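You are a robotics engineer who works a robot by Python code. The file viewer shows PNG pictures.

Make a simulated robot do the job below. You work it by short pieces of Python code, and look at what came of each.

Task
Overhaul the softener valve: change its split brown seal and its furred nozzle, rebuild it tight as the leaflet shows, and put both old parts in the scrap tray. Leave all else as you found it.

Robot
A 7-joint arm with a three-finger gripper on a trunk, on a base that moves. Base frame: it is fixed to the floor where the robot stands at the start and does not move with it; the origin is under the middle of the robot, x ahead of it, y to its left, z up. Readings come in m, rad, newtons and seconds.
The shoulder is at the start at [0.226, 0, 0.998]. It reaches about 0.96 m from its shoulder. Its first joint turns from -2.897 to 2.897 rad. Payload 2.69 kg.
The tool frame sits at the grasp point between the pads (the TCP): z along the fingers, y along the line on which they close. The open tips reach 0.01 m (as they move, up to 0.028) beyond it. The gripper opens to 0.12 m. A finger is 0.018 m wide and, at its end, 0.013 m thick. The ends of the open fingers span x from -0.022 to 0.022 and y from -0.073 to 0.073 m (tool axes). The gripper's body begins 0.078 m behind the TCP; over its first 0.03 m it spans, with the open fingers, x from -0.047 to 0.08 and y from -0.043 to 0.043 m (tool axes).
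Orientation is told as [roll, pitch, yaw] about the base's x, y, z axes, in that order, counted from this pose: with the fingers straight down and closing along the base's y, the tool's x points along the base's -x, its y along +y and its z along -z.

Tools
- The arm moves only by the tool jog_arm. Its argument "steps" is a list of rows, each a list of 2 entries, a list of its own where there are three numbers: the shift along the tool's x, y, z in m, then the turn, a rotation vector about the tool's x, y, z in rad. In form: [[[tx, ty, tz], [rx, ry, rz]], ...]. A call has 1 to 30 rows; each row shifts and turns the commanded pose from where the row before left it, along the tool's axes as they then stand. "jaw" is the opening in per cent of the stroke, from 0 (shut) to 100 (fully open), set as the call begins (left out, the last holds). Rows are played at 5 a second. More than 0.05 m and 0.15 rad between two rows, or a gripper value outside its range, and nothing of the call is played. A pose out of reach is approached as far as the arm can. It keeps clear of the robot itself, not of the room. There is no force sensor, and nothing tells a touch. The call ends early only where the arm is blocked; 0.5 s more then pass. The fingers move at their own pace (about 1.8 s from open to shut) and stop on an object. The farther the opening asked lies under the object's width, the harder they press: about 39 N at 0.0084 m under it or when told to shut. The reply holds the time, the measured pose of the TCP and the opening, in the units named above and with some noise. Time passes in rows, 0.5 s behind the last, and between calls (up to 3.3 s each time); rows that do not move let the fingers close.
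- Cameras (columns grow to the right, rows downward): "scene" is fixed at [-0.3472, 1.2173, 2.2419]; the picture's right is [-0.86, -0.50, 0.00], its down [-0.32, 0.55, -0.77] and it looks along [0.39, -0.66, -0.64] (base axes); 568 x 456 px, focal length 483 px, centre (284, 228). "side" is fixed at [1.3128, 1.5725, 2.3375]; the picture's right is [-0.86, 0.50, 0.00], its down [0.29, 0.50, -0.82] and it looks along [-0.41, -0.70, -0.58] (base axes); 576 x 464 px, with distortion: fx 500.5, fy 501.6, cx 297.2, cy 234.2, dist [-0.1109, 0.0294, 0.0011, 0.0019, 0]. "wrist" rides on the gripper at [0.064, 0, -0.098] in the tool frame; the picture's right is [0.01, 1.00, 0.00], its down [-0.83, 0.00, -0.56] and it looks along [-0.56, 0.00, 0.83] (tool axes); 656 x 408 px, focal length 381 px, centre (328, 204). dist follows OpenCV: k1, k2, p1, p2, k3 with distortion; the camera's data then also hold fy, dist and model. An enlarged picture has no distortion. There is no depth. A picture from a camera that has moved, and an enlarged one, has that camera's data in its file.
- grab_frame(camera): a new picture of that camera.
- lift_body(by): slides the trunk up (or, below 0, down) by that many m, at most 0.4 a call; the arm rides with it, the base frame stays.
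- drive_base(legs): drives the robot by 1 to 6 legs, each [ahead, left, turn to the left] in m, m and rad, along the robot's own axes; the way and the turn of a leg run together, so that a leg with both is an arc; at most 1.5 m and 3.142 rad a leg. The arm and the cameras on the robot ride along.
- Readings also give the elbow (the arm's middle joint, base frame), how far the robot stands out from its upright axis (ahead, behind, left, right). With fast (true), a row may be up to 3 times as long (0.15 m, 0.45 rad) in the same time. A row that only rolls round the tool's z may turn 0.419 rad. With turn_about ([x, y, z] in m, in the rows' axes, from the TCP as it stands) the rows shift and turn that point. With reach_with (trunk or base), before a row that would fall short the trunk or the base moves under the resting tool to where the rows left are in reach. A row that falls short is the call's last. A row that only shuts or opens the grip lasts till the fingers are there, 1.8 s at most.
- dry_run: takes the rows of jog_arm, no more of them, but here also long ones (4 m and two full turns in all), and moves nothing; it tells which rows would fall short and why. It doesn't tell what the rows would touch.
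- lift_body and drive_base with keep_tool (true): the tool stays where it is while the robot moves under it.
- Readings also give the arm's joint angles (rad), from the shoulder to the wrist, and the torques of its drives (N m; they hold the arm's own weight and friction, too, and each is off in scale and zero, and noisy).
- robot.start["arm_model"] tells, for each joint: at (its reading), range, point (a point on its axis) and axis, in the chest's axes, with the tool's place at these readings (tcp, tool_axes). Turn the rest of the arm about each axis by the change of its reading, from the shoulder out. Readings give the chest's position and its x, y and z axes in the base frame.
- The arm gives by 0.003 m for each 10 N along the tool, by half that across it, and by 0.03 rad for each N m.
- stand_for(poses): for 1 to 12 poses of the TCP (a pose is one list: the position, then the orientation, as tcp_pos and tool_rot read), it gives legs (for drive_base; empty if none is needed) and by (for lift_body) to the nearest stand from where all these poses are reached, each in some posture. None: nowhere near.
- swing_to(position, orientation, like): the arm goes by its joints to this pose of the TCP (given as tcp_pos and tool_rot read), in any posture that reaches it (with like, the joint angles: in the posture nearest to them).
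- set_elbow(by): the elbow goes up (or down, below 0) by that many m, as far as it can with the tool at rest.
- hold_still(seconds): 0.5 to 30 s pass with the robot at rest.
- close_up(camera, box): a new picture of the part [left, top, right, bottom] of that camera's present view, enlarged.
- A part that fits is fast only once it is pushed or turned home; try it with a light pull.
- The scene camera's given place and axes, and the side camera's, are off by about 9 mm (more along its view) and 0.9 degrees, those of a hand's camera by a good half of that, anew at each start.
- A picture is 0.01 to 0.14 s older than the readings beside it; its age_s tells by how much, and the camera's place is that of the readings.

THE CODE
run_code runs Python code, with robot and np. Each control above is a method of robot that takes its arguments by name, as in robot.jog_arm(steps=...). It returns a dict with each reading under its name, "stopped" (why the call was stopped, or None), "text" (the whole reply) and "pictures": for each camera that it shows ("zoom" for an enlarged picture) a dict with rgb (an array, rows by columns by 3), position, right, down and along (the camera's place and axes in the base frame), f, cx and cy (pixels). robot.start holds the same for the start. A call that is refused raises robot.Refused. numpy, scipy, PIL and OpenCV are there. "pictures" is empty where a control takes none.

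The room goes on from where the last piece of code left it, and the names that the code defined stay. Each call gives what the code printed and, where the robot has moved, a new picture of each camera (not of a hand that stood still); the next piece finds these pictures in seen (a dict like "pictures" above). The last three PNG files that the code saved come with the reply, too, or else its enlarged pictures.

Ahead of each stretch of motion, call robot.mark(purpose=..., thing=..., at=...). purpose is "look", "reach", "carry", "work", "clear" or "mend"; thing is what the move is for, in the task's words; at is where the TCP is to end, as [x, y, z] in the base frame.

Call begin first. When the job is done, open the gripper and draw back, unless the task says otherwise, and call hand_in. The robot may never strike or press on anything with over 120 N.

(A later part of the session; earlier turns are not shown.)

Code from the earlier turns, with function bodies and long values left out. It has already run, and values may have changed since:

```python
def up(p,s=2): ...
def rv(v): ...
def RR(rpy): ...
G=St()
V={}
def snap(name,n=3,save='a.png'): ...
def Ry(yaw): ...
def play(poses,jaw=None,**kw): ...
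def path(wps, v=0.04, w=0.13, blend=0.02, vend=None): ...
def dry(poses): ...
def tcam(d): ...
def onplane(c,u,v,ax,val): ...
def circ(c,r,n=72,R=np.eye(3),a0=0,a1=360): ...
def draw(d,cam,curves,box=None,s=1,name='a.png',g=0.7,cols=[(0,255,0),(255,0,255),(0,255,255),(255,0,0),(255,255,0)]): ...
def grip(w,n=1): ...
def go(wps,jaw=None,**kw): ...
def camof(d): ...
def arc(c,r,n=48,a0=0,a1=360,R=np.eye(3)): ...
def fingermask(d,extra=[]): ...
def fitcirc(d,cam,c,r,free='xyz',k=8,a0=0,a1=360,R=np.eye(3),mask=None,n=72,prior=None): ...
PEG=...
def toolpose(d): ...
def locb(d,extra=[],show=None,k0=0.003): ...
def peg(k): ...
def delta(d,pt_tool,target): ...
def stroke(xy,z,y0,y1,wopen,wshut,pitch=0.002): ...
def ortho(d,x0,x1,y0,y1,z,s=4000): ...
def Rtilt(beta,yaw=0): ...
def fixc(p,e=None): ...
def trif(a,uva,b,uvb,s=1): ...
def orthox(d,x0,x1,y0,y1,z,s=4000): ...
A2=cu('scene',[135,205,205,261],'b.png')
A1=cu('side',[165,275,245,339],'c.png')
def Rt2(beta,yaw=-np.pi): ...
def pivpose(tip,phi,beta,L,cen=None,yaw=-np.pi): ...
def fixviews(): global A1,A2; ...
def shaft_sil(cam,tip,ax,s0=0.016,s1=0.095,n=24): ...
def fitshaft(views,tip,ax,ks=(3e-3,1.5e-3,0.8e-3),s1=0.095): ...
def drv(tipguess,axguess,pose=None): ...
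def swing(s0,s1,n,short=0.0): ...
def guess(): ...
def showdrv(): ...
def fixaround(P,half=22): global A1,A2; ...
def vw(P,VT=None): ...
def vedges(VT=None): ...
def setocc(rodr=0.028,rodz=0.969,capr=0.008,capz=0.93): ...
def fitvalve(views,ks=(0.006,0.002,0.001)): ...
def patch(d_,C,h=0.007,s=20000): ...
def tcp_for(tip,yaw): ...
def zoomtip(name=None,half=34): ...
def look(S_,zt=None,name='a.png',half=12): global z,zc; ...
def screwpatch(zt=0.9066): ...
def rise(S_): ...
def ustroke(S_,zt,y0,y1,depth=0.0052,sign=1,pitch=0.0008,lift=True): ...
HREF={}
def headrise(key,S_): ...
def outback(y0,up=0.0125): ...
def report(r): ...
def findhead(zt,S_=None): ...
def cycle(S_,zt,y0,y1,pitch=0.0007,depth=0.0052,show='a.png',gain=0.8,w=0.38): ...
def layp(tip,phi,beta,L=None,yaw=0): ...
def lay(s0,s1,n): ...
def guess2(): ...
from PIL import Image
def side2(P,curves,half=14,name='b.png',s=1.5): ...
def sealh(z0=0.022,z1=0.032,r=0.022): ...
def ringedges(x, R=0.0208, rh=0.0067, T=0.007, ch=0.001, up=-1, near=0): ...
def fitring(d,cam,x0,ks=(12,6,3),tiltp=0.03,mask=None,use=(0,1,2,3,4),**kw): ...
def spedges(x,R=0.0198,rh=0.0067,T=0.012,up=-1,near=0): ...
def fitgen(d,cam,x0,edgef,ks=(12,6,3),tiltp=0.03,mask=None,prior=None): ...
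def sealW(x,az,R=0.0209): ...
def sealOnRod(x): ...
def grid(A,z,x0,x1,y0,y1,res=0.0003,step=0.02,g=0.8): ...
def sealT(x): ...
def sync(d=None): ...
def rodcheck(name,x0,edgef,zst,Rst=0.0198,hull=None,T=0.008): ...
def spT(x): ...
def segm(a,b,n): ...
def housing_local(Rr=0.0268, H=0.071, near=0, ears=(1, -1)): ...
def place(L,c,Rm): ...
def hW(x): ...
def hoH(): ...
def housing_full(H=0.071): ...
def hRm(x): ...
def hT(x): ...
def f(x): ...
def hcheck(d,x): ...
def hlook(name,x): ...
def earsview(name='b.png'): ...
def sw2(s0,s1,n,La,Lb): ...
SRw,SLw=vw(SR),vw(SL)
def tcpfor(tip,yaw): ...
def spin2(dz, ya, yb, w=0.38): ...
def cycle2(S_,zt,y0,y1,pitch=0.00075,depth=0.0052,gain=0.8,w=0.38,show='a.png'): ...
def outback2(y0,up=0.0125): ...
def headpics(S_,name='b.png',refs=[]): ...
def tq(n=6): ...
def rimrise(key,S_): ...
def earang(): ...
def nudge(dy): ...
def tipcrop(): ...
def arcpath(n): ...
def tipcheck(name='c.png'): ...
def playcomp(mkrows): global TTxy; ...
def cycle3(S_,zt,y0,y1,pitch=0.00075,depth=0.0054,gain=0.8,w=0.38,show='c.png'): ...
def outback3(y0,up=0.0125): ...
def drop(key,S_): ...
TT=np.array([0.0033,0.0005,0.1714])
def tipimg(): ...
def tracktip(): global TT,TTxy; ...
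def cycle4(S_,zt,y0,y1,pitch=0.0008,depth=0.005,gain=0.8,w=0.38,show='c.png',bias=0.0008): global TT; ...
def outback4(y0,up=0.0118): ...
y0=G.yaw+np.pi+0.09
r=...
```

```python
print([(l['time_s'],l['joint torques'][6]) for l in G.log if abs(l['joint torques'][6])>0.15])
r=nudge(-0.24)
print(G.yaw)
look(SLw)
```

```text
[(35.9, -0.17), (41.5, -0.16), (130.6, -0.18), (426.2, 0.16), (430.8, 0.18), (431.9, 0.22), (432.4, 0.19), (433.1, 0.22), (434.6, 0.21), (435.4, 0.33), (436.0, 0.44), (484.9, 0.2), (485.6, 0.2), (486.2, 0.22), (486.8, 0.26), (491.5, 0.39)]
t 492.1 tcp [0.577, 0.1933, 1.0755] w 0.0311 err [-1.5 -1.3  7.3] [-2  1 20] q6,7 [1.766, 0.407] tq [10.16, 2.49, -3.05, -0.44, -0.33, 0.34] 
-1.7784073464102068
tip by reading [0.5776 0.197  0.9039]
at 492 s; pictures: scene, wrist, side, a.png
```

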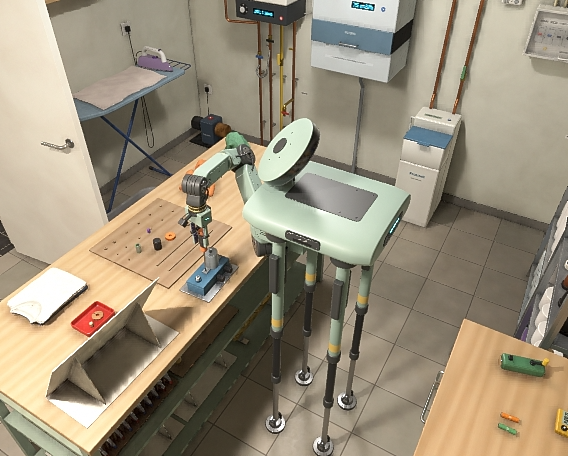

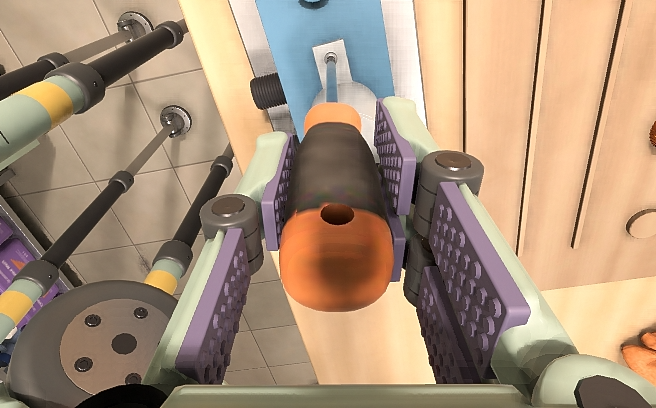

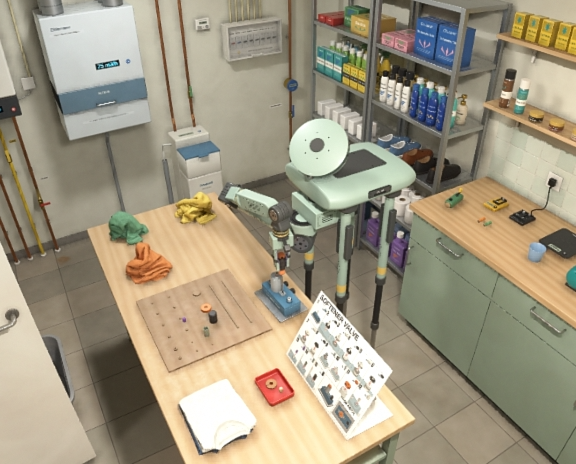

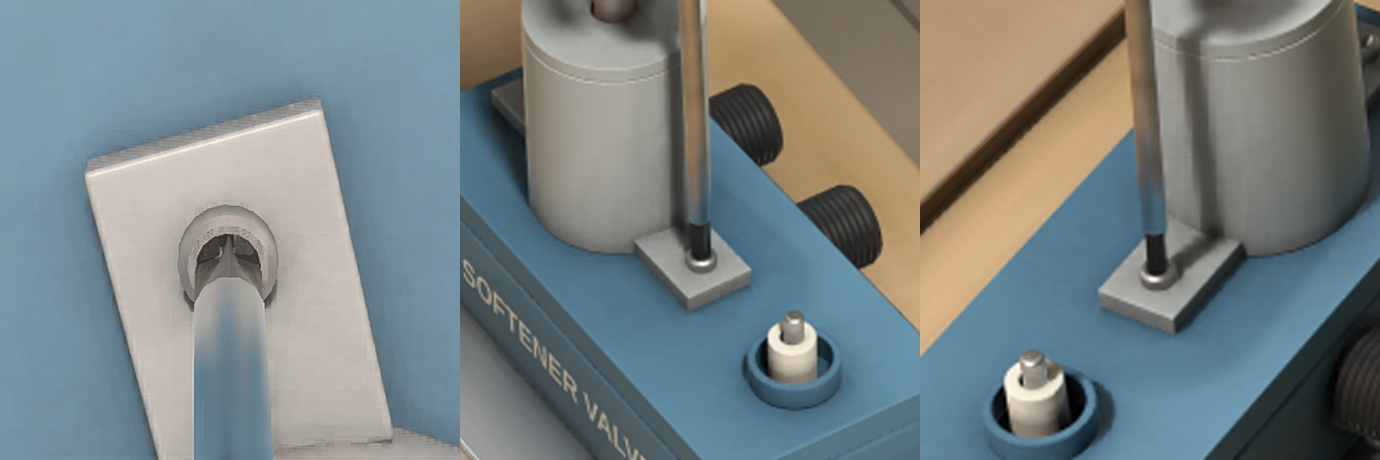

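```python
for l in G.log:
    if 118<l['time_s']<235: print(l['time_s'],l['tcp_pos'],l['tool_rot'][2],l['gripper_width'],l['joint angles'][6],l['joint torques'][6])
print(HREF.keys())
```

```text
118.3 [0.8187, 0.0308, 1.0133] -0.004 0.0312 -2.033 -0.01
123.4 [0.9164, 0.0341, 0.9289] -3.024 0.0501 0.642 -0.09
124.6 [0.9195, 0.0298, 0.8777] -3.044 0.0501 0.675 -0.09
125.7 [0.921, 0.0292, 0.8785] -3.041 0.0332 0.675 0.02
128.3 [0.8485, 0.0086, 0.9993] -3.141 0.0332 1.251 -0.06
130.6 [0.8266, 0.0115, 0.9998] 3.139 0.0329 1.187 -0.18
132.1 [0.8029, 0.0099, 1.0141] -3.142 0.0317 1.037 -0.07
133.8 [0.773, 0.0107, 1.0245] -3.138 0.0317 0.958 -0.11
135.5 [0.7528, 0.0103, 1.0265] 3.141 0.0317 0.939 -0.07
136.6 [0.7533, 0.011, 1.0224] 3.141 0.0317 0.941 0.01
137.3 [0.7569, 0.0088, 1.0248] 3.141 0.0317 0.934 -0.02
139.0 [0.7206, 0.1008, 1.1085] 3.139 0.0317 1.204 -0.04
141.0 [0.5785, 0.1982, 1.0905] -3.091 0.0317 1.716 -0.01
142.1 [0.5798, 0.1958, 1.0801] -3.092 0.0317 1.714 -0.07
144.1 [0.5786, 0.1937, 1.0796] -1.504 0.0317 0.295 -0.04
146.6 [0.5784, 0.1938, 1.0799] 0.995 0.0317 -2.196 -0.11
147.4 [0.5784, 0.1946, 1.0896] 1.005 0.0317 -2.203 -0.02
150.5 [0.579, 0.194, 1.0905] 2.569 0.0317 2.33 -0.13
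151.4 [0.5783, 0.1959, 1.0793] 2.573 0.0317 2.332 -0.03
154.8 [0.5785, 0.1966, 1.081] 1.002 0.0317 -2.199 -0.09
155.9 [0.5791, 0.197, 1.089] 1.004 0.0317 -2.213 0.01
158.9 [0.5783, 0.1966, 1.0883] 2.573 0.0317 2.33 -0.12
162.9 [0.5787, 0.1962, 1.08] 0.996 0.0317 -2.192 -0.11
166.6 [0.578, 0.1964, 1.0923] 2.573 0.0317 2.323 -0.03
170.7 [0.5784, 0.1967, 1.0806] 0.999 0.0317 -2.197 -0.11
171.7 [0.5779, 0.195, 1.0884] 1.0 0.0317 -2.21 0.01
174.7 [0.5776, 0.195, 1.0896] 2.576 0.0317 2.342 0.02
178.8 [0.5781, 0.1955, 1.0816] 1.001 0.0317 -2.199 -0.07
179.6 [0.5796, 0.1955, 1.0926] 1.0 0.0317 -2.203 -0.06
182.7 [0.5763, 0.1943, 1.0911] 2.577 0.0317 2.318 -0.01
186.7 [0.5785, 0.1963, 1.0825] 1.0 0.0317 -2.201 -0.05
187.5 [0.58, 0.1948, 1.0915] 1.001 0.0317 -2.206 -0.05
189.8 [0.578, 0.1958, 1.092] -2.137 0.0317 0.756 -0.12
193.0 [0.5784, 0.1963, 1.082] 1.001 0.0317 -2.194 -0.1
194.0 [0.5784, 0.1968, 1.0919] 1.004 0.0317 -2.196 -0.04
200.2 [0.5848, 0.1063, 1.0863] -3.08 0.0317 1.361 -0.01
204.2 [0.5829, 0.1064, 1.0789] 0.804 0.0317 -2.286 -0.04
208.0 [0.5834, 0.1049, 1.0892] 2.373 0.0317 2.173 -0.07
212.1 [0.5825, 0.1056, 1.0807] 0.795 0.0317 -2.295 -0.06
215.8 [0.5825, 0.1074, 1.0909] 2.379 0.0317 2.187 0.03
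219.8 [0.5823, 0.1063, 1.0814] 0.799 0.0317 -2.272 -0.08
223.6 [0.5833, 0.1075, 1.0903] 2.372 0.0317 2.187 -0.02
227.5 [0.5814, 0.1055, 1.0816] 0.8 0.0317 -2.285 -0.1
231.2 [0.5822, 0.1052, 1.089] 2.374 0.0317 2.173 -0.05
dict_keys(['L0', 'L', 'R', 'R2', 'L2'])
at 492 s; pictures: none, as the robot has not moved
```

```python
CEN=np.array([-0.007,0,0.018]);L0=0.1535;YD=-np.pi/2-0.02
G.p=G.p+[-0.0015,-0.001,0.004]
tipH=np.array([0.779,0.184,0.8485]);ph0=np.arctan2(TT[0]-CEN[0],TT[2]-CEN[2]);print(np.degrees(ph0))
rad=np.radians
W=[(G.p+[0,0,0.012],G.R),(G.p+[0.006,0.002,0.03],G.R),
   layp([0.66,0.196,0.928],ph0,rad(-6),yaw=-1.72),
   layp([0.76,0.186,0.885],ph0,rad(-22),yaw=YD),
   layp(tipH+[0,0,0.004],ph0,rad(-25),yaw=YD)]
ps_=path(W,v=0.035,w=0.1,blend=0.012)
p_,R_=G.p.copy(),G.R.copy();G.p,G.R=ps_[-1]
W2=[layp(tipH,rad(th-b),rad(-b),yaw=YD) for th,b in((30,25),(36,24),(44,22),(52,19),(58,17))]
ps2=path(W2,v=0.014,w=0.1,blend=0.004);G.p,G.R=p_,R_
print(len(ps_),len(ps2),ps2[-1][0]);dry(ps_+ps2)
for p,R in ps_: print(np.round(p+R@TT,4))
```

```text
4.1403530892221685
9 7 [0.7764 0.0553 0.9491]
every row is in reach
[0.5811 0.1985 0.921 ]
[0.6087 0.1985 0.9296]
[0.6432 0.1968 0.9282]
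[0.6742 0.1949 0.9211]
[0.7017 0.1924 0.9087]
[0.7286 0.1898 0.8972]
[0.7549 0.1869 0.8863]
[0.7729 0.1848 0.863 ]
[0.7792 0.1841 0.8522]
at 492 s; pictures: scene, wrist, side
```

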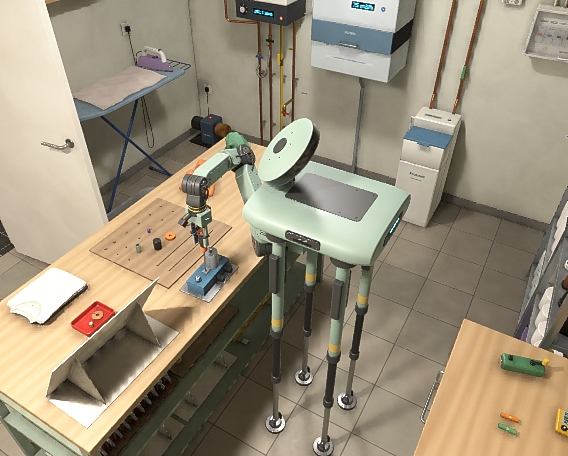

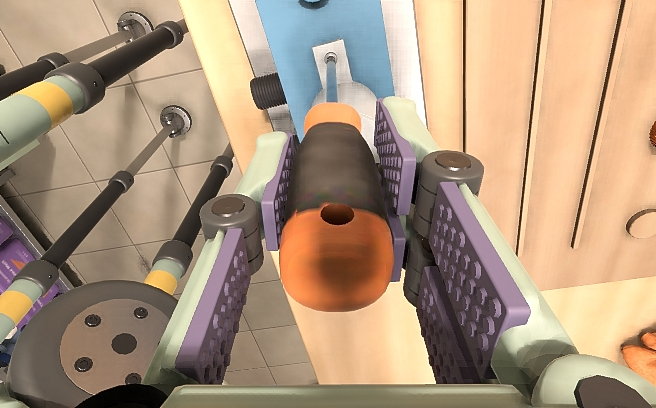

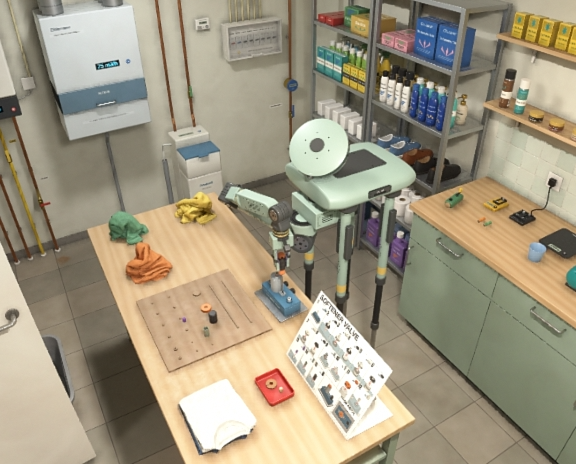

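```python
p_,R_=G.p.copy(),G.R.copy()
lift=[(p_+[0,0,0.006],R_),(p_+[0,0,0.017],R_)]
G.p=lift[-1][0];ps_=path(W[1:],v=0.035,w=0.1,blend=0.012);G.p=p_
robot.mark(purpose='carry',thing='screwdriver: back to its place between the rails',at=[0.778,0.038,0.884])
r=play(lift+ps_)
fixaround(np.array([0.779,0.15,0.88]),half=28)
Image.fromarray(np.hstack([up(A1,1.3)[:590],up(A2,1.3)[:590]])).save('a.png')
print(np.array(r['tcp_pos'])+RR(r['tool_rot'])@TT)
```

```text
t 494.6 tcp [0.7789, 0.1069, 1.0045] w 0.0311 err [ 1.4 -1.1 -1.3] [ 0 -1  5] q6,7 [1.684, -0.41] tq [16.76, 7.93, -1.12, 0.22, -0.83, 0.01] 
[0.7804 0.183  0.8509]
at 495 s; pictures: scene, wrist, side, a.png
```

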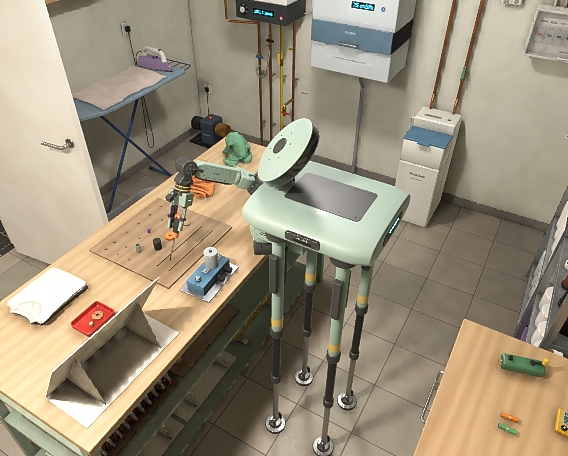

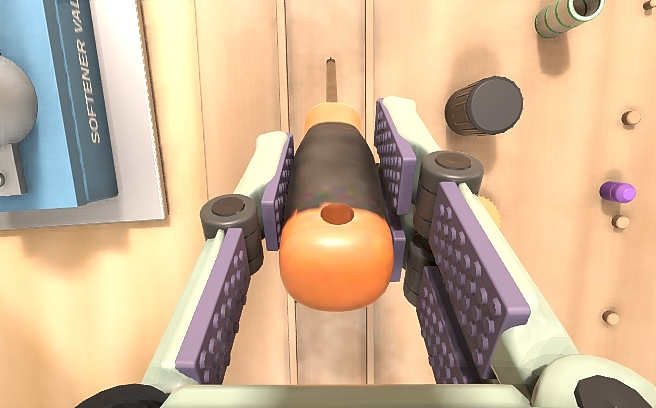

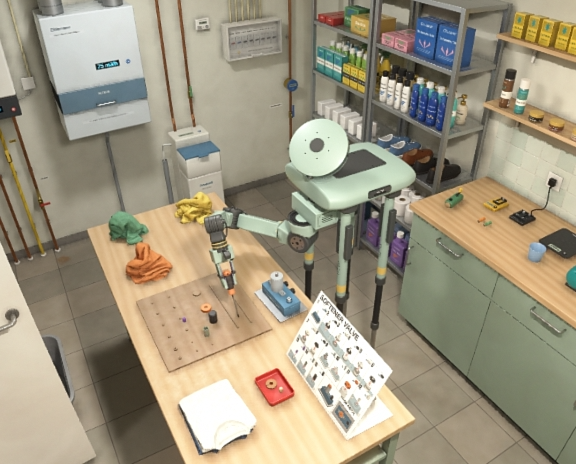

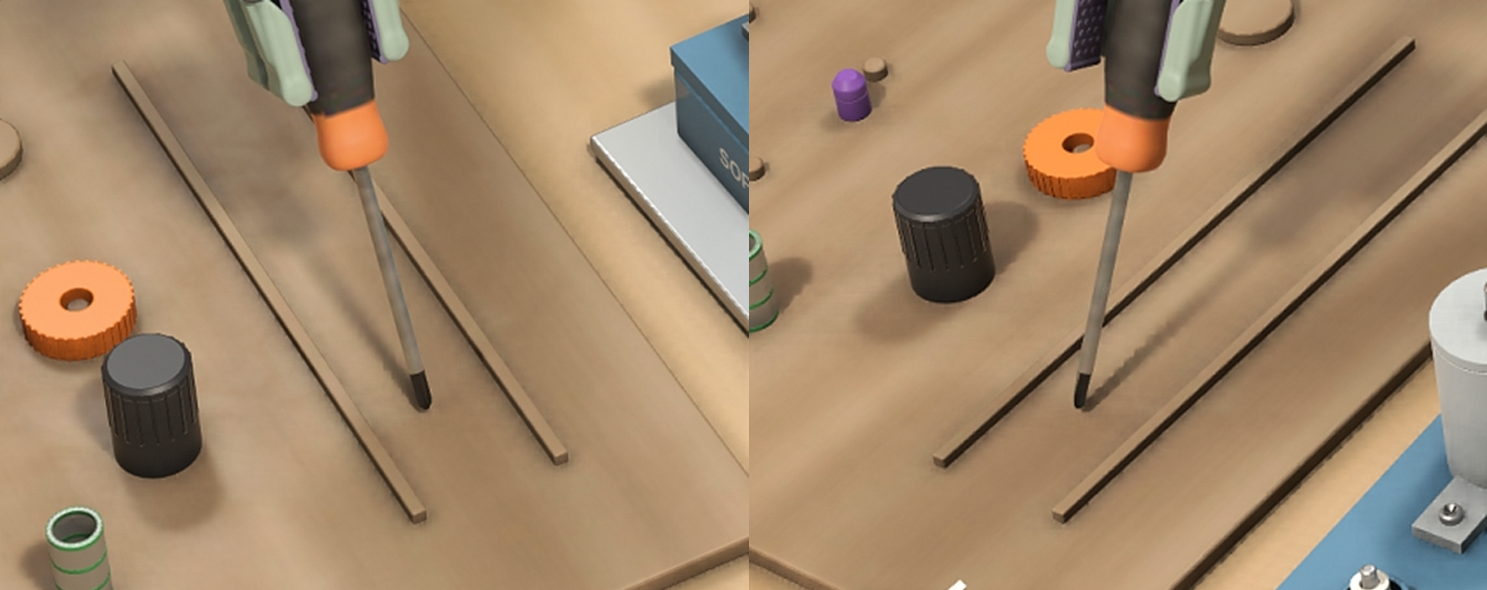

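```python
d=snap('lay0',3,None)
tipH=np.array([0.778,0.185,0.8495])
W2=[layp(tipH,rad(th-b),rad(-b),yaw=YD) for th,b in((31,25),(37,24),(44,22),(52,19),(60,15),(68,10),(75,5),(80,2))]
ps2=path(W2,v=0.011,w=0.1,blend=0.003);print(len(ps2),ps2[-1][0])
r=play(ps2)
fixaround(np.array([0.779,0.09,0.86]),half=32)
Image.fromarray(np.hstack([up(A1,1.3)[:590],up(A2,1.3)[:590]])).save('a.png')
```

```text
14 [0.7751 0.0402 0.8944]
t 497.8 tcp [0.7752, 0.0406, 0.8929] w 0.0311 err [ 0.1  0.4 -1.5] [4 1 5] q6,7 [1.719, -0.469] tq [15.65, 7.49, -0.87, -0.27, -0.05, 0.01]
at 498 s; pictures: scene, wrist, side, a.png
```

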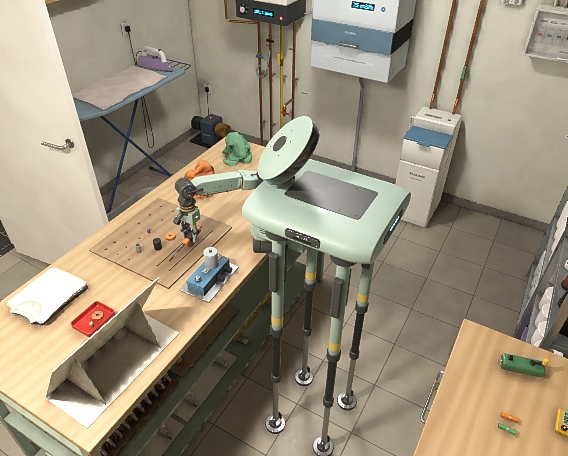

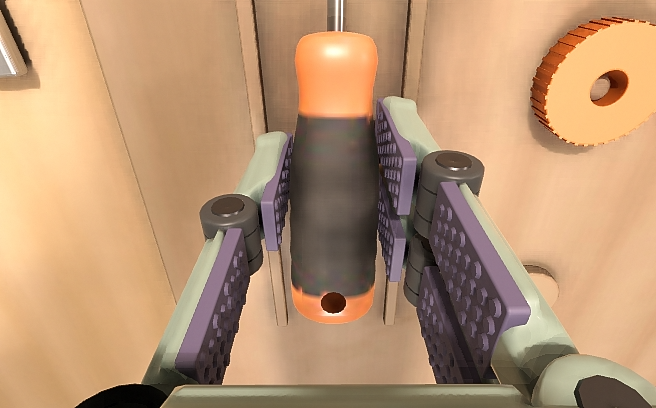

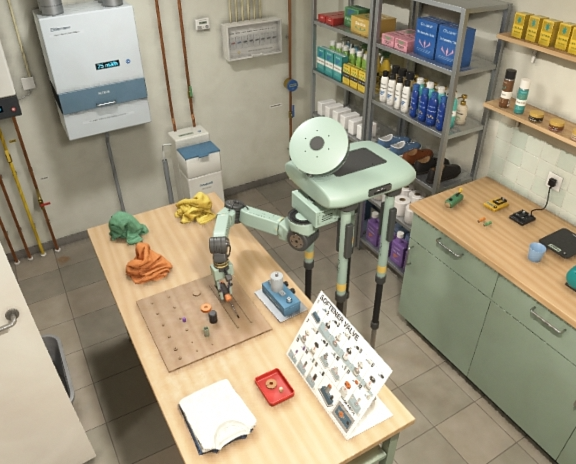

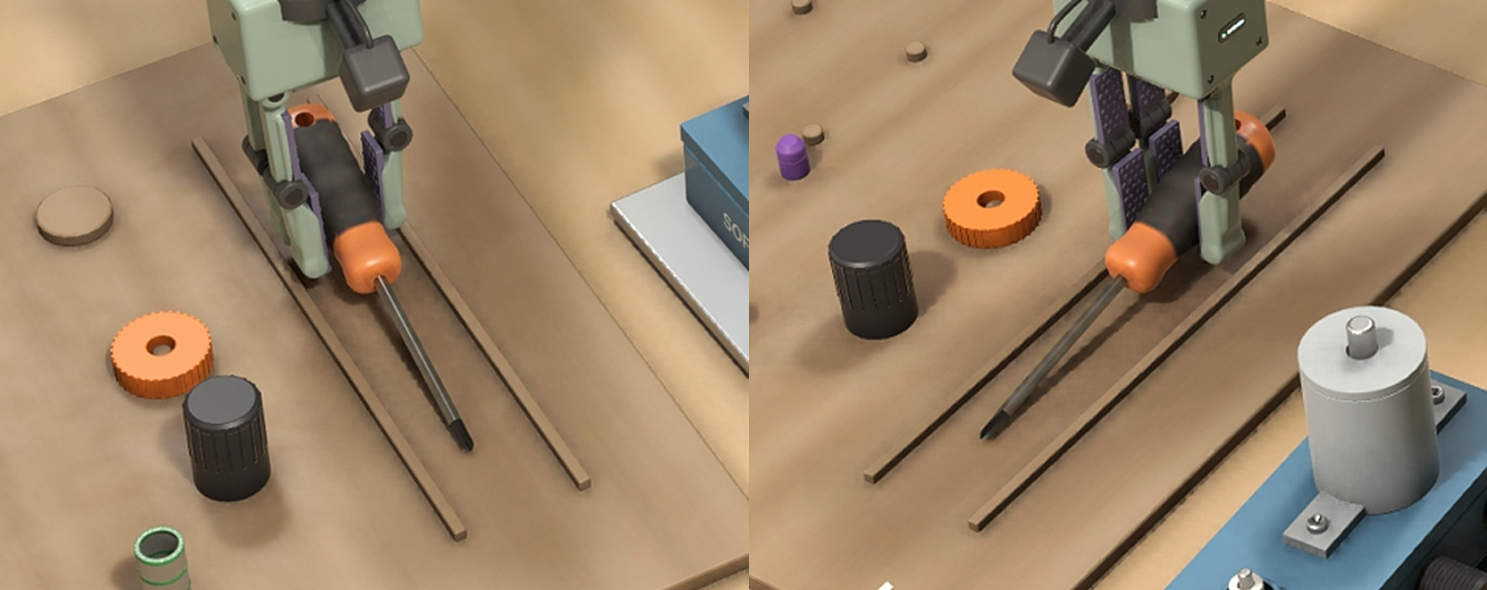

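View /workdir/runs/start0/leaf.png

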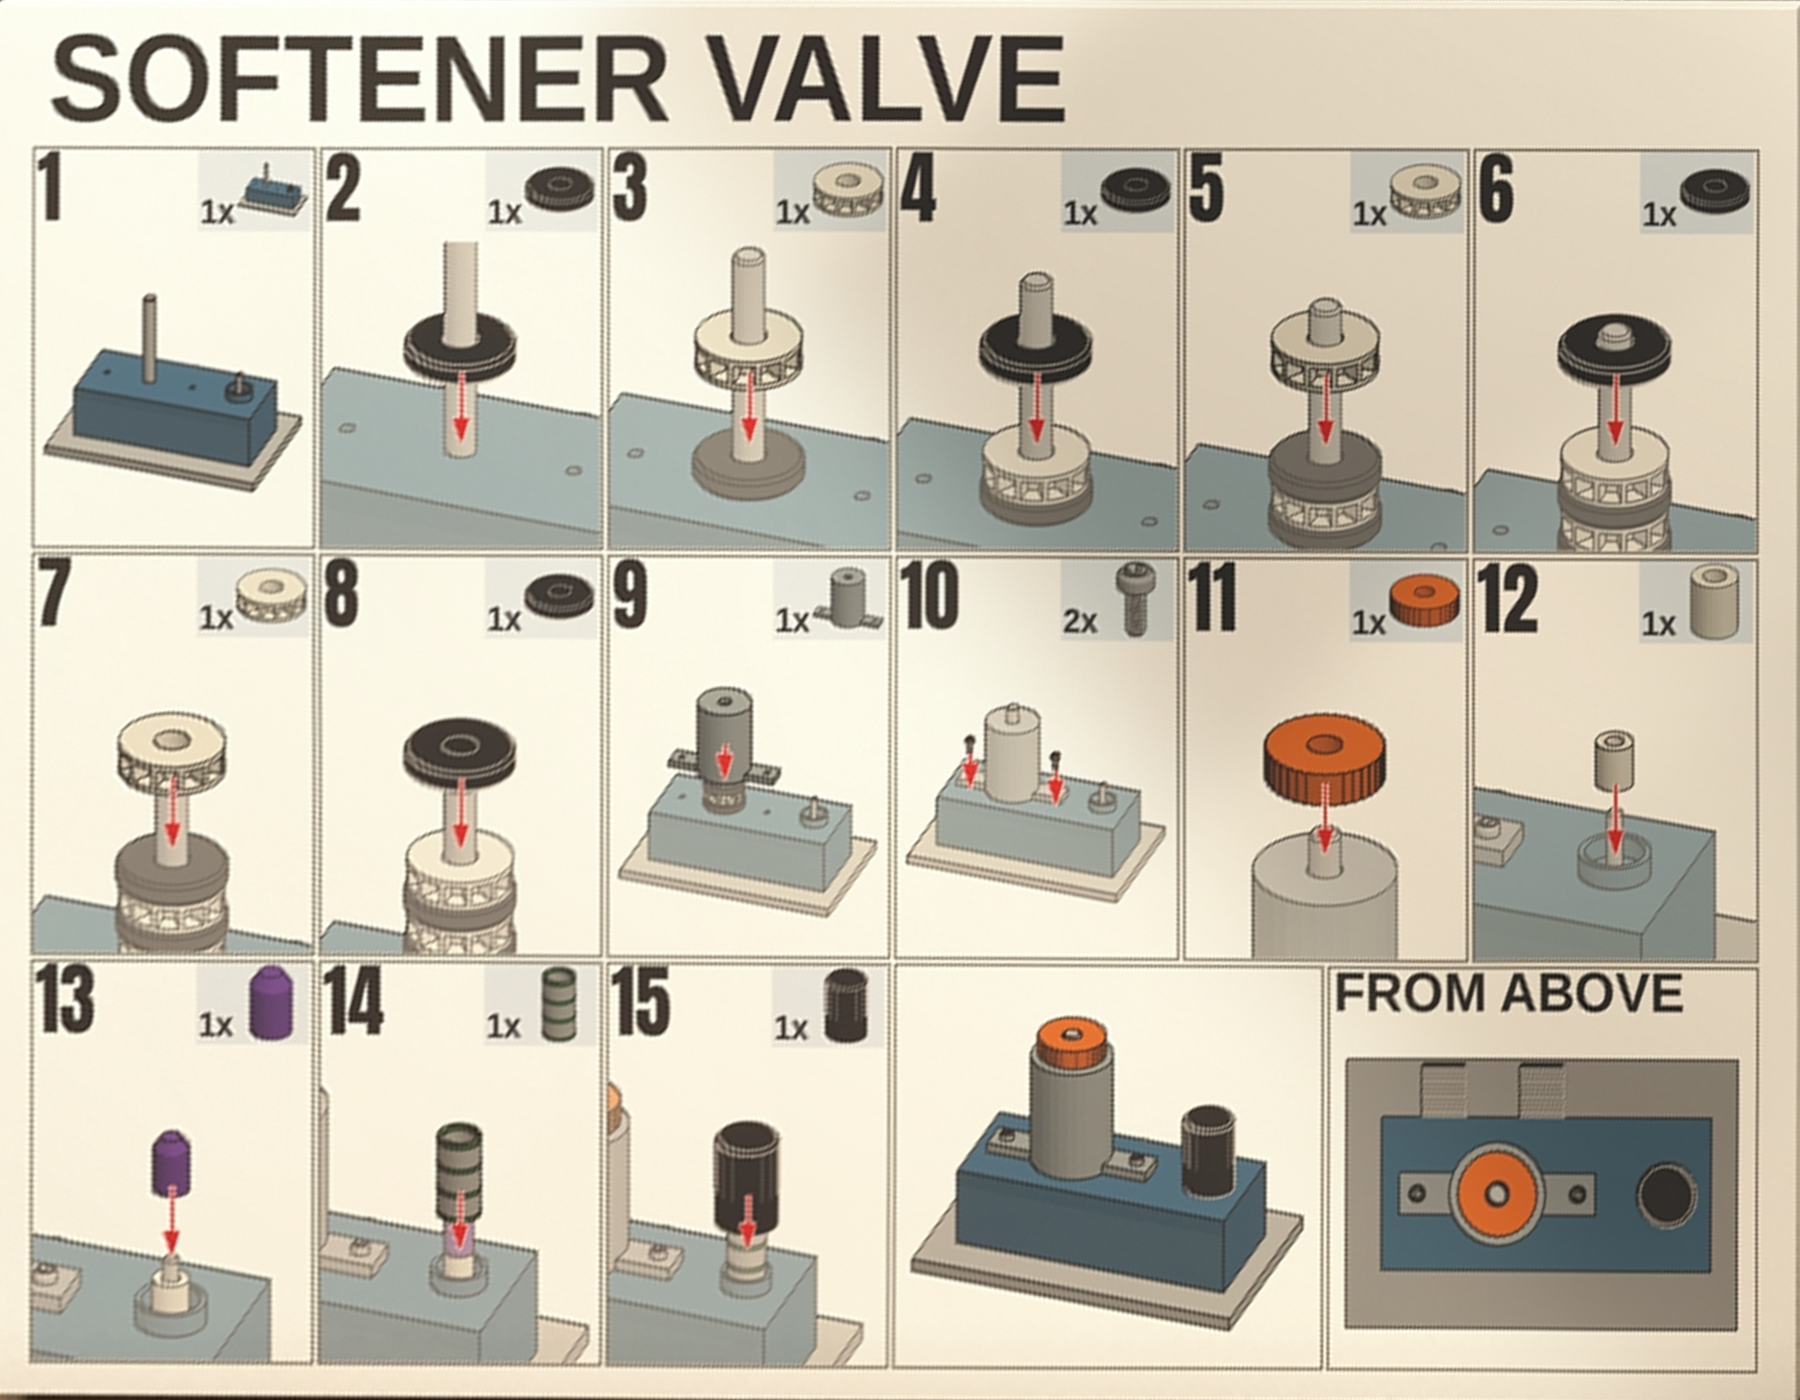

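```python
r=play(path([(np.array([0.7755,0.039,0.8852]),Ry(YD))],v=0.006,w=0.1,blend=0.002));G.yaw=YD
robot.mark(purpose='clear',thing='screwdriver',at=[0.7755,0.039,0.92])
grip(0.039)
kp=peg('nut')
robot.mark(purpose='reach',thing='orange knob',at=[*kp,0.878])
r=go([([0.7755,0.039,0.915],YD,0.02)])
r=go([([0.80,0.045,0.925],YD),([*kp,0.915],YD),([*kp,0.905],YD,0.02)],jaw=0.055,blend=0.01)
d=snap('knob_pre',3,'a.png')
fixaround(np.array([0.81,0.08,0.86]),half=32)
Image.fromarray(np.hstack([up(A1,1.3)[:590],up(A2,1.3)[:590]])).save('b.png')
for l in G.log:
    if 84<l['time_s']<99: print(l['time_s'],l['tcp_pos'],l['tool_rot'],l['gripper_width'],l['joint torques'])
print(list(V.keys()))
```

```text
t 498.6 tcp [0.7769, 0.0402, 0.887] w 0.0311 err [1.4 1.2 1.8] [ 8 -1  5] q6,7 [1.665, -0.469] tq [14.41, 7.93, -0.83, -0.11, 0.0, 0.03] 
t 499.9 tcp [0.7769, 0.0408, 0.8853] w 0.0393 err [1.4 1.8 0.1] [-2  3  4] q6,7 [1.667, -0.464] tq [15.19, 8.36, -0.62, -0.11, -0.19, -0.06] 
t 500.9 tcp [0.777, 0.0393, 0.9131] w 0.0393 err [ 1.5  0.3 -1.9] [-2  3  4] q6,7 [1.702, -0.473] tq [15.72, 8.41, -1.33, -0.01, -0.09, -0.02] 
t 502.2 tcp [0.8779, 0.064, 0.9031] w 0.0552 err [ 1.1  1.  -1.9] [-3  6  7] q6,7 [1.686, -0.602] tq [18.12, 9.33, -0.57, -0.15, -0.23, 0.04] 
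84.5 [0.5794, 0.1513, 1.0003] [-0.002, 0.0, 2.031] 0.0411 [0.07, 9.5, 4.33, -4.49, 0.73, 0.36, -0.12]
88.3 [0.581, 0.1526, 1.006] [-0.003, -0.01, 1.346] 0.0406 [0.31, 12.15, 3.78, -1.73, 3.22, 1.85, 0.0]
89.0 [0.5793, 0.1489, 0.9998] [-0.003, -0.001, 1.349] 0.0556 [-0.75, 12.23, 4.65, -4.78, 0.03, -0.14, 0.0]
92.5 [0.5792, 0.1505, 0.9996] [-0.002, 0.0, 2.027] 0.0556 [-0.29, 8.94, 4.71, -5.43, 0.0, -0.05, -0.11]
93.4 [0.5811, 0.1511, 1.0002] [-0.007, 0.0, 2.03] 0.0418 [-0.51, 10.19, 4.36, -3.92, 1.11, 0.63, -0.09]
97.5 [0.5793, 0.1507, 1.0017] [0.004, -0.002, 1.358] 0.0407 [-0.56, 11.23, 4.33, -3.8, 0.82, 0.29, -0.03]
98.4 [0.5797, 0.1511, 1.0078] [0.005, -0.004, 1.351] 0.0407 [-0.02, 12.26, 4.43, -3.81, 0.28, 0.85, -0.06]
['v0', 'v1', 'v2', 'v3', 'v4', 'c1', 'c2', 'c3', 'c4', 'c5', 'c6', 'c7', 'c8', 's1', 's2', 's3', 's4', 's5', 'n1', 'n2', 'n3', 'n4', 'k1', 'k2', 'k3', 'k4', 'k5', 'k6', 'k7', 'k8', 'd1', 'd2', 'd3', 'd4', 'd5', 'd6', 'd7', 'd8', 'd9', 'd10', 'd11', 'd12', 'e1', 'h1', 'h2', 'h3', 'h4', 't1', 'st1', 'st2', 'st3', 'sp1', 'sp2', 'st4', 'b1', 'b2', 'n0', 'n5', 'sp3', 'sp4', 'sp5', 'sp6', 'h0', 'h5', 'h6', 'h7', 'h8', 'h9', 'dr0', 'dr1', 'dr2', 'dr3', 'dr4', 'dr5', 'dr6', 'dr7', 'lay0', 'knob_pre']
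at 502 s; pictures: scene, wrist, side, a.png, b.png
```

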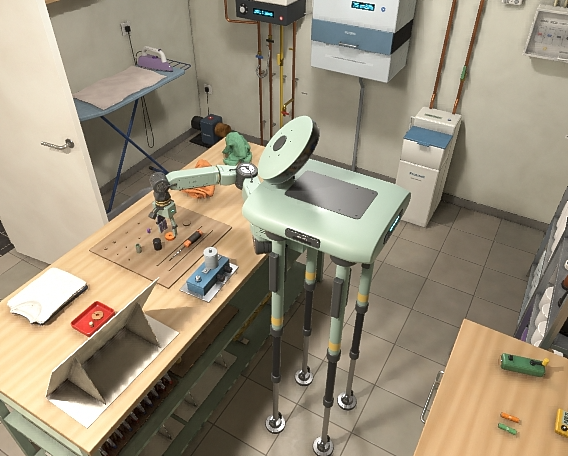

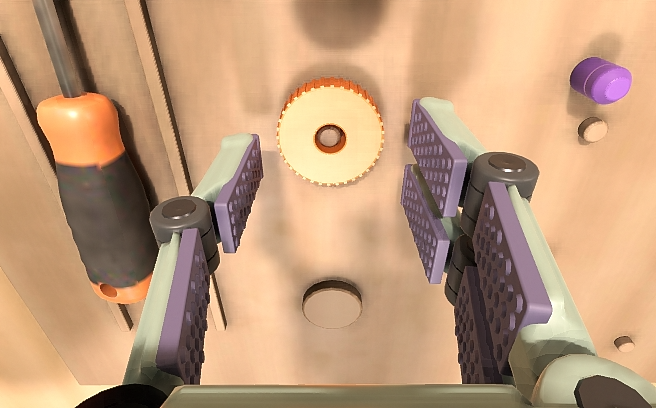

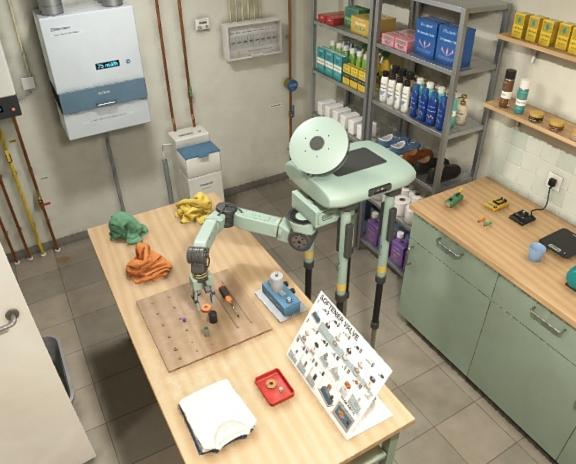

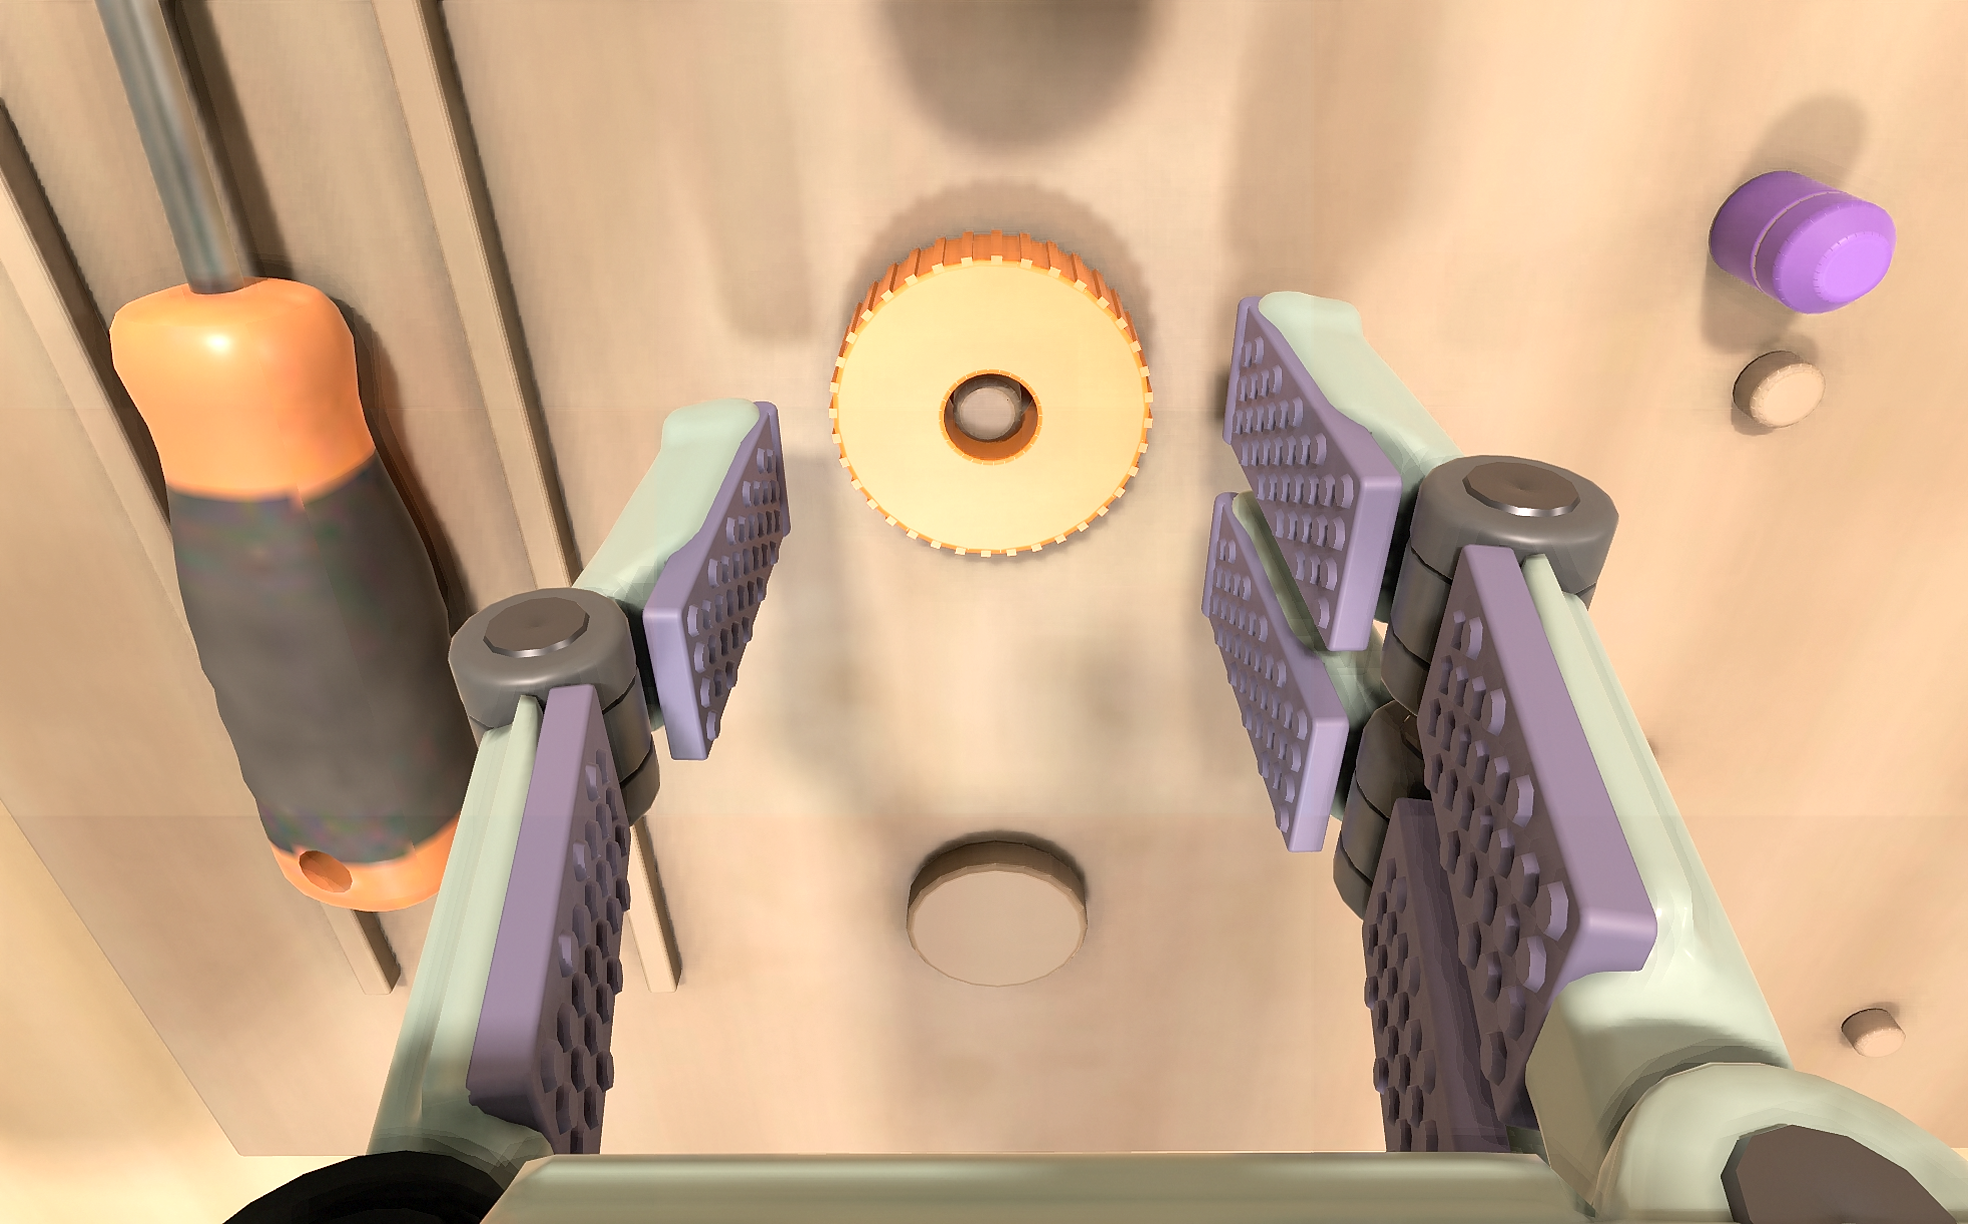

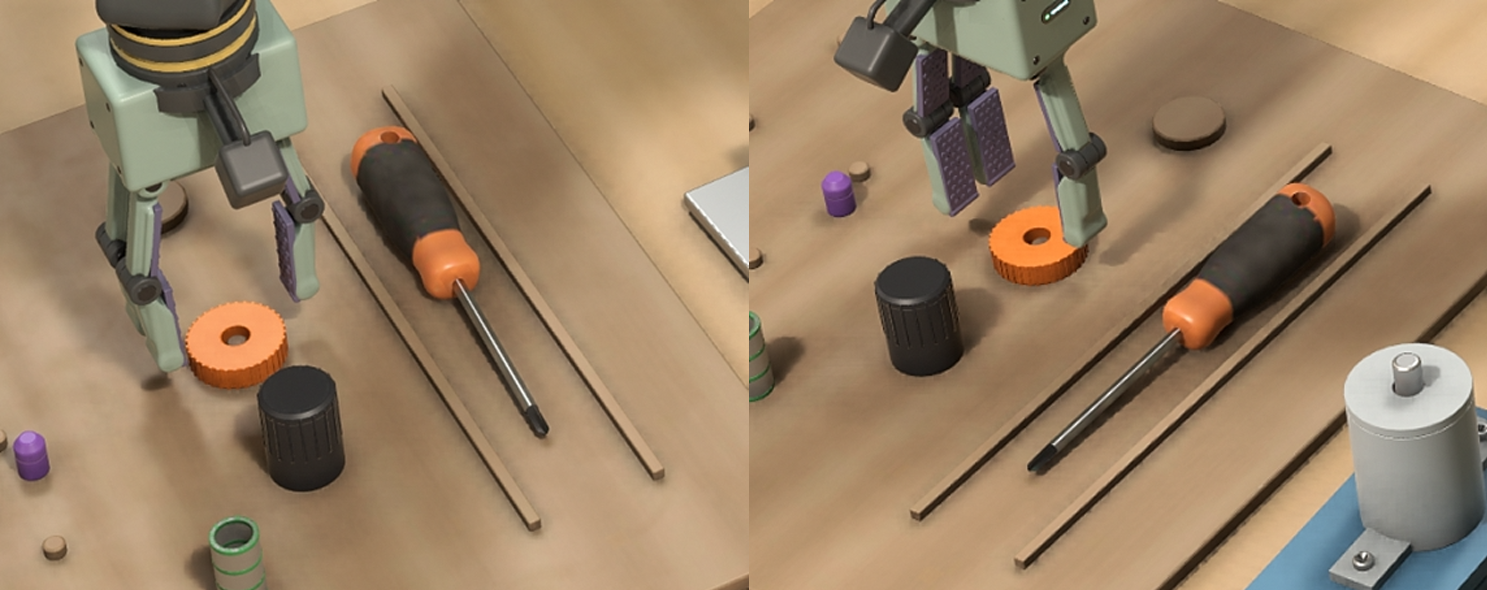

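```python
d=V['knob_pre'];print(G.busy,PEG)
cam=camof(d);p_,R_=d['tp']
def kedges(x):
    R=rv([x[3],x[4],0]);c=np.array(x[:3])
    return [arc(c,0.0063,32,R=R),arc(c,0.0215,60,R=R)]
x,P=fitgen(d,tcam(d),[0,0,0.045,0,0],lambda x:[arc(np.array(x[:3]),x[5],32),arc(np.array(x[:3]),x[6],60)] if len(x)>5 else kedges(x),ks=(14,6,3),tiltp=0.003)
print('knob top, world',p_+R_@x[:3])
xh,n1,n2=fitcirc(d,cam,[*kp,0.8595],0.0063,'xyr',k=12);print(xh,n1,n2)
# nozzle: flat top and base
for key in('knob_pre',):
    u,v=1850,273;top=onplane(cam,u,v,2,0.8465+0.0197);print('top',top)
    xb,n1,n2=fitcirc(d,cam,[top[0],top[1],0.8465],0.007,'xy',k=10,a0=60,a1=200);print('base',xb,n1,n2)
draw(d,cam,[P@R_.T+p_,circ(xb[:3],0.007,36),circ([xb[0],xb[1],0.8465+0.0197],0.004,24),circ([*peg('q2'),0.8525],0.005,24)],box=[780,100,1968,620],s=1.3,name='a.png')
```

```text
{'scr', 'cap', 'nut'} {'cap': (0.8785, 0.142, 'rc'), 'nut': (0.8775, 0.0615, 'rn'), 'scr': (0.9325, 0.202, 'rs'), 'pin1': (0.9325, 0.2625, 'rp'), 'pin2': (0.9975, 0.2625, 'rp'), 'pin3': (0.9975, 0.212, 'rp'), 'q3': (0.99, 0.137, 'rn'), 'q2': (0.99, 0.062, 'rn'), 'q1': (0.99, -0.013, 'rn'), 'p4': (1.065, 0.137, 'rn'), 'p3': (1.065, 0.062, 'rn'), 'p2': (1.065, -0.013, 'rn')}
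fit [ 0.0015 -0.0012  0.0409 -0.0011  0.0016] in 60 of 92
knob top, world [0.8766 0.0651 0.862 ]
[0.8766 0.0641 0.8595 0.0065] 72 72
top [0.9821 0.0845 0.8662]
base [0.9823 0.0851 0.8465 0.007 ] 72 72
at 502 s; pictures: a.png
```

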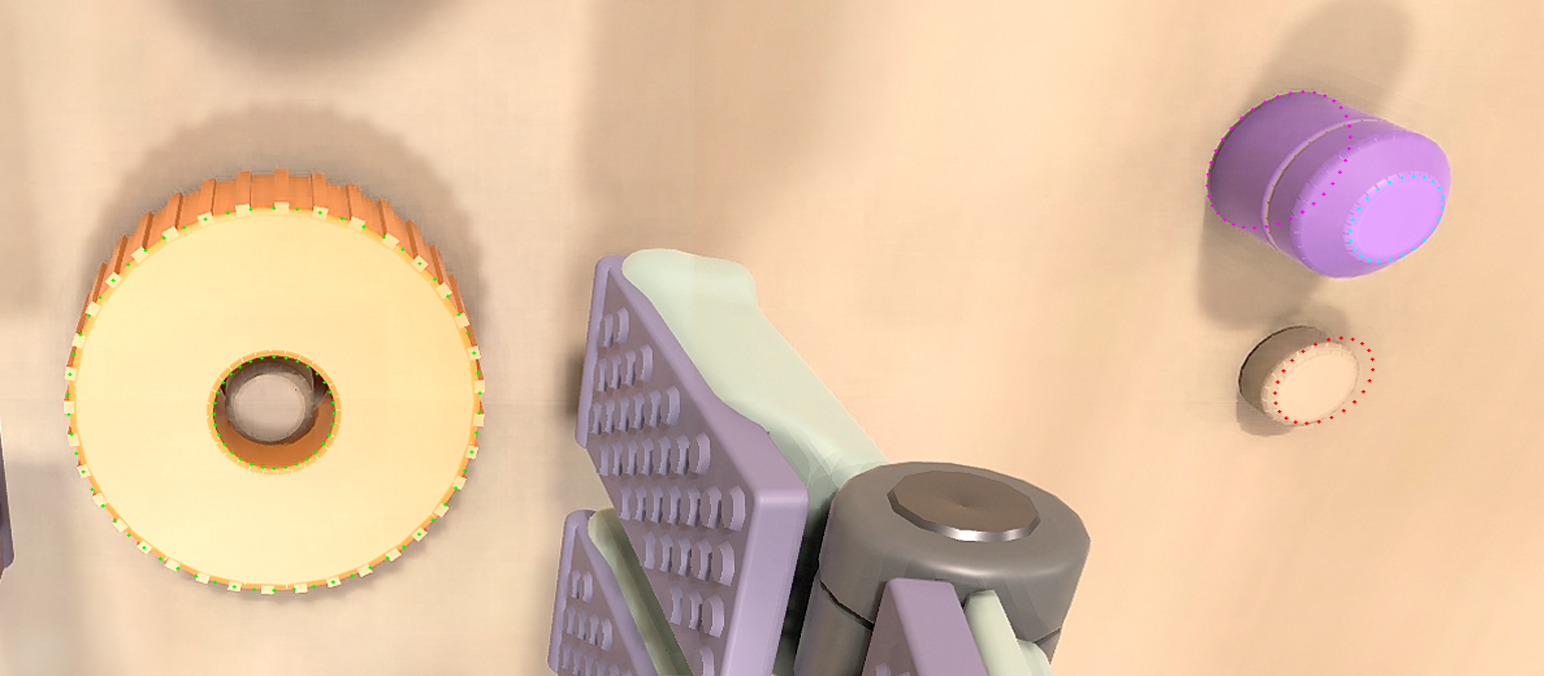

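```python
NOZ=np.array([0.9815,0.0848])
x_,y_=G.p[:2]+[-0.0015,0.0003]
r=go([([x_,y_,0.8808],YD,0.015)])
r=grip(0.030)
d=snap('knob_in',3,'a.png')
x,P=fitgen(d,tcam(d),[0.0005,0.0005,0.0195,0,0],kedges,ks=(14,6,3),tiltp=0.02,mask=fingermask(d))
draw(d,tcam(d),[P],box=[650,200,1350,850],s=1.5)
```

```text
t 503.3 tcp [0.8752, 0.0648, 0.8785] w 0.0552 err [-0.1  1.5 -2.3] [0 6 4] q6,7 [1.653, -0.592] tq [18.12, 9.3, -0.84, -0.13, -0.21, -0.05] 
t 504.2 tcp [0.8756, 0.0651, 0.8785] w 0.0403 err [ 0.3  1.8 -2.3] [0 6 4] q6,7 [1.653, -0.592] tq [18.3, 9.45, -0.34, -0.1, -0.22, -0.07] 
fit [ 0.0018 -0.0002  0.0162  0.0186  0.0514] in 42 of 67
at 504 s; pictures: scene, wrist, side, a.png
```

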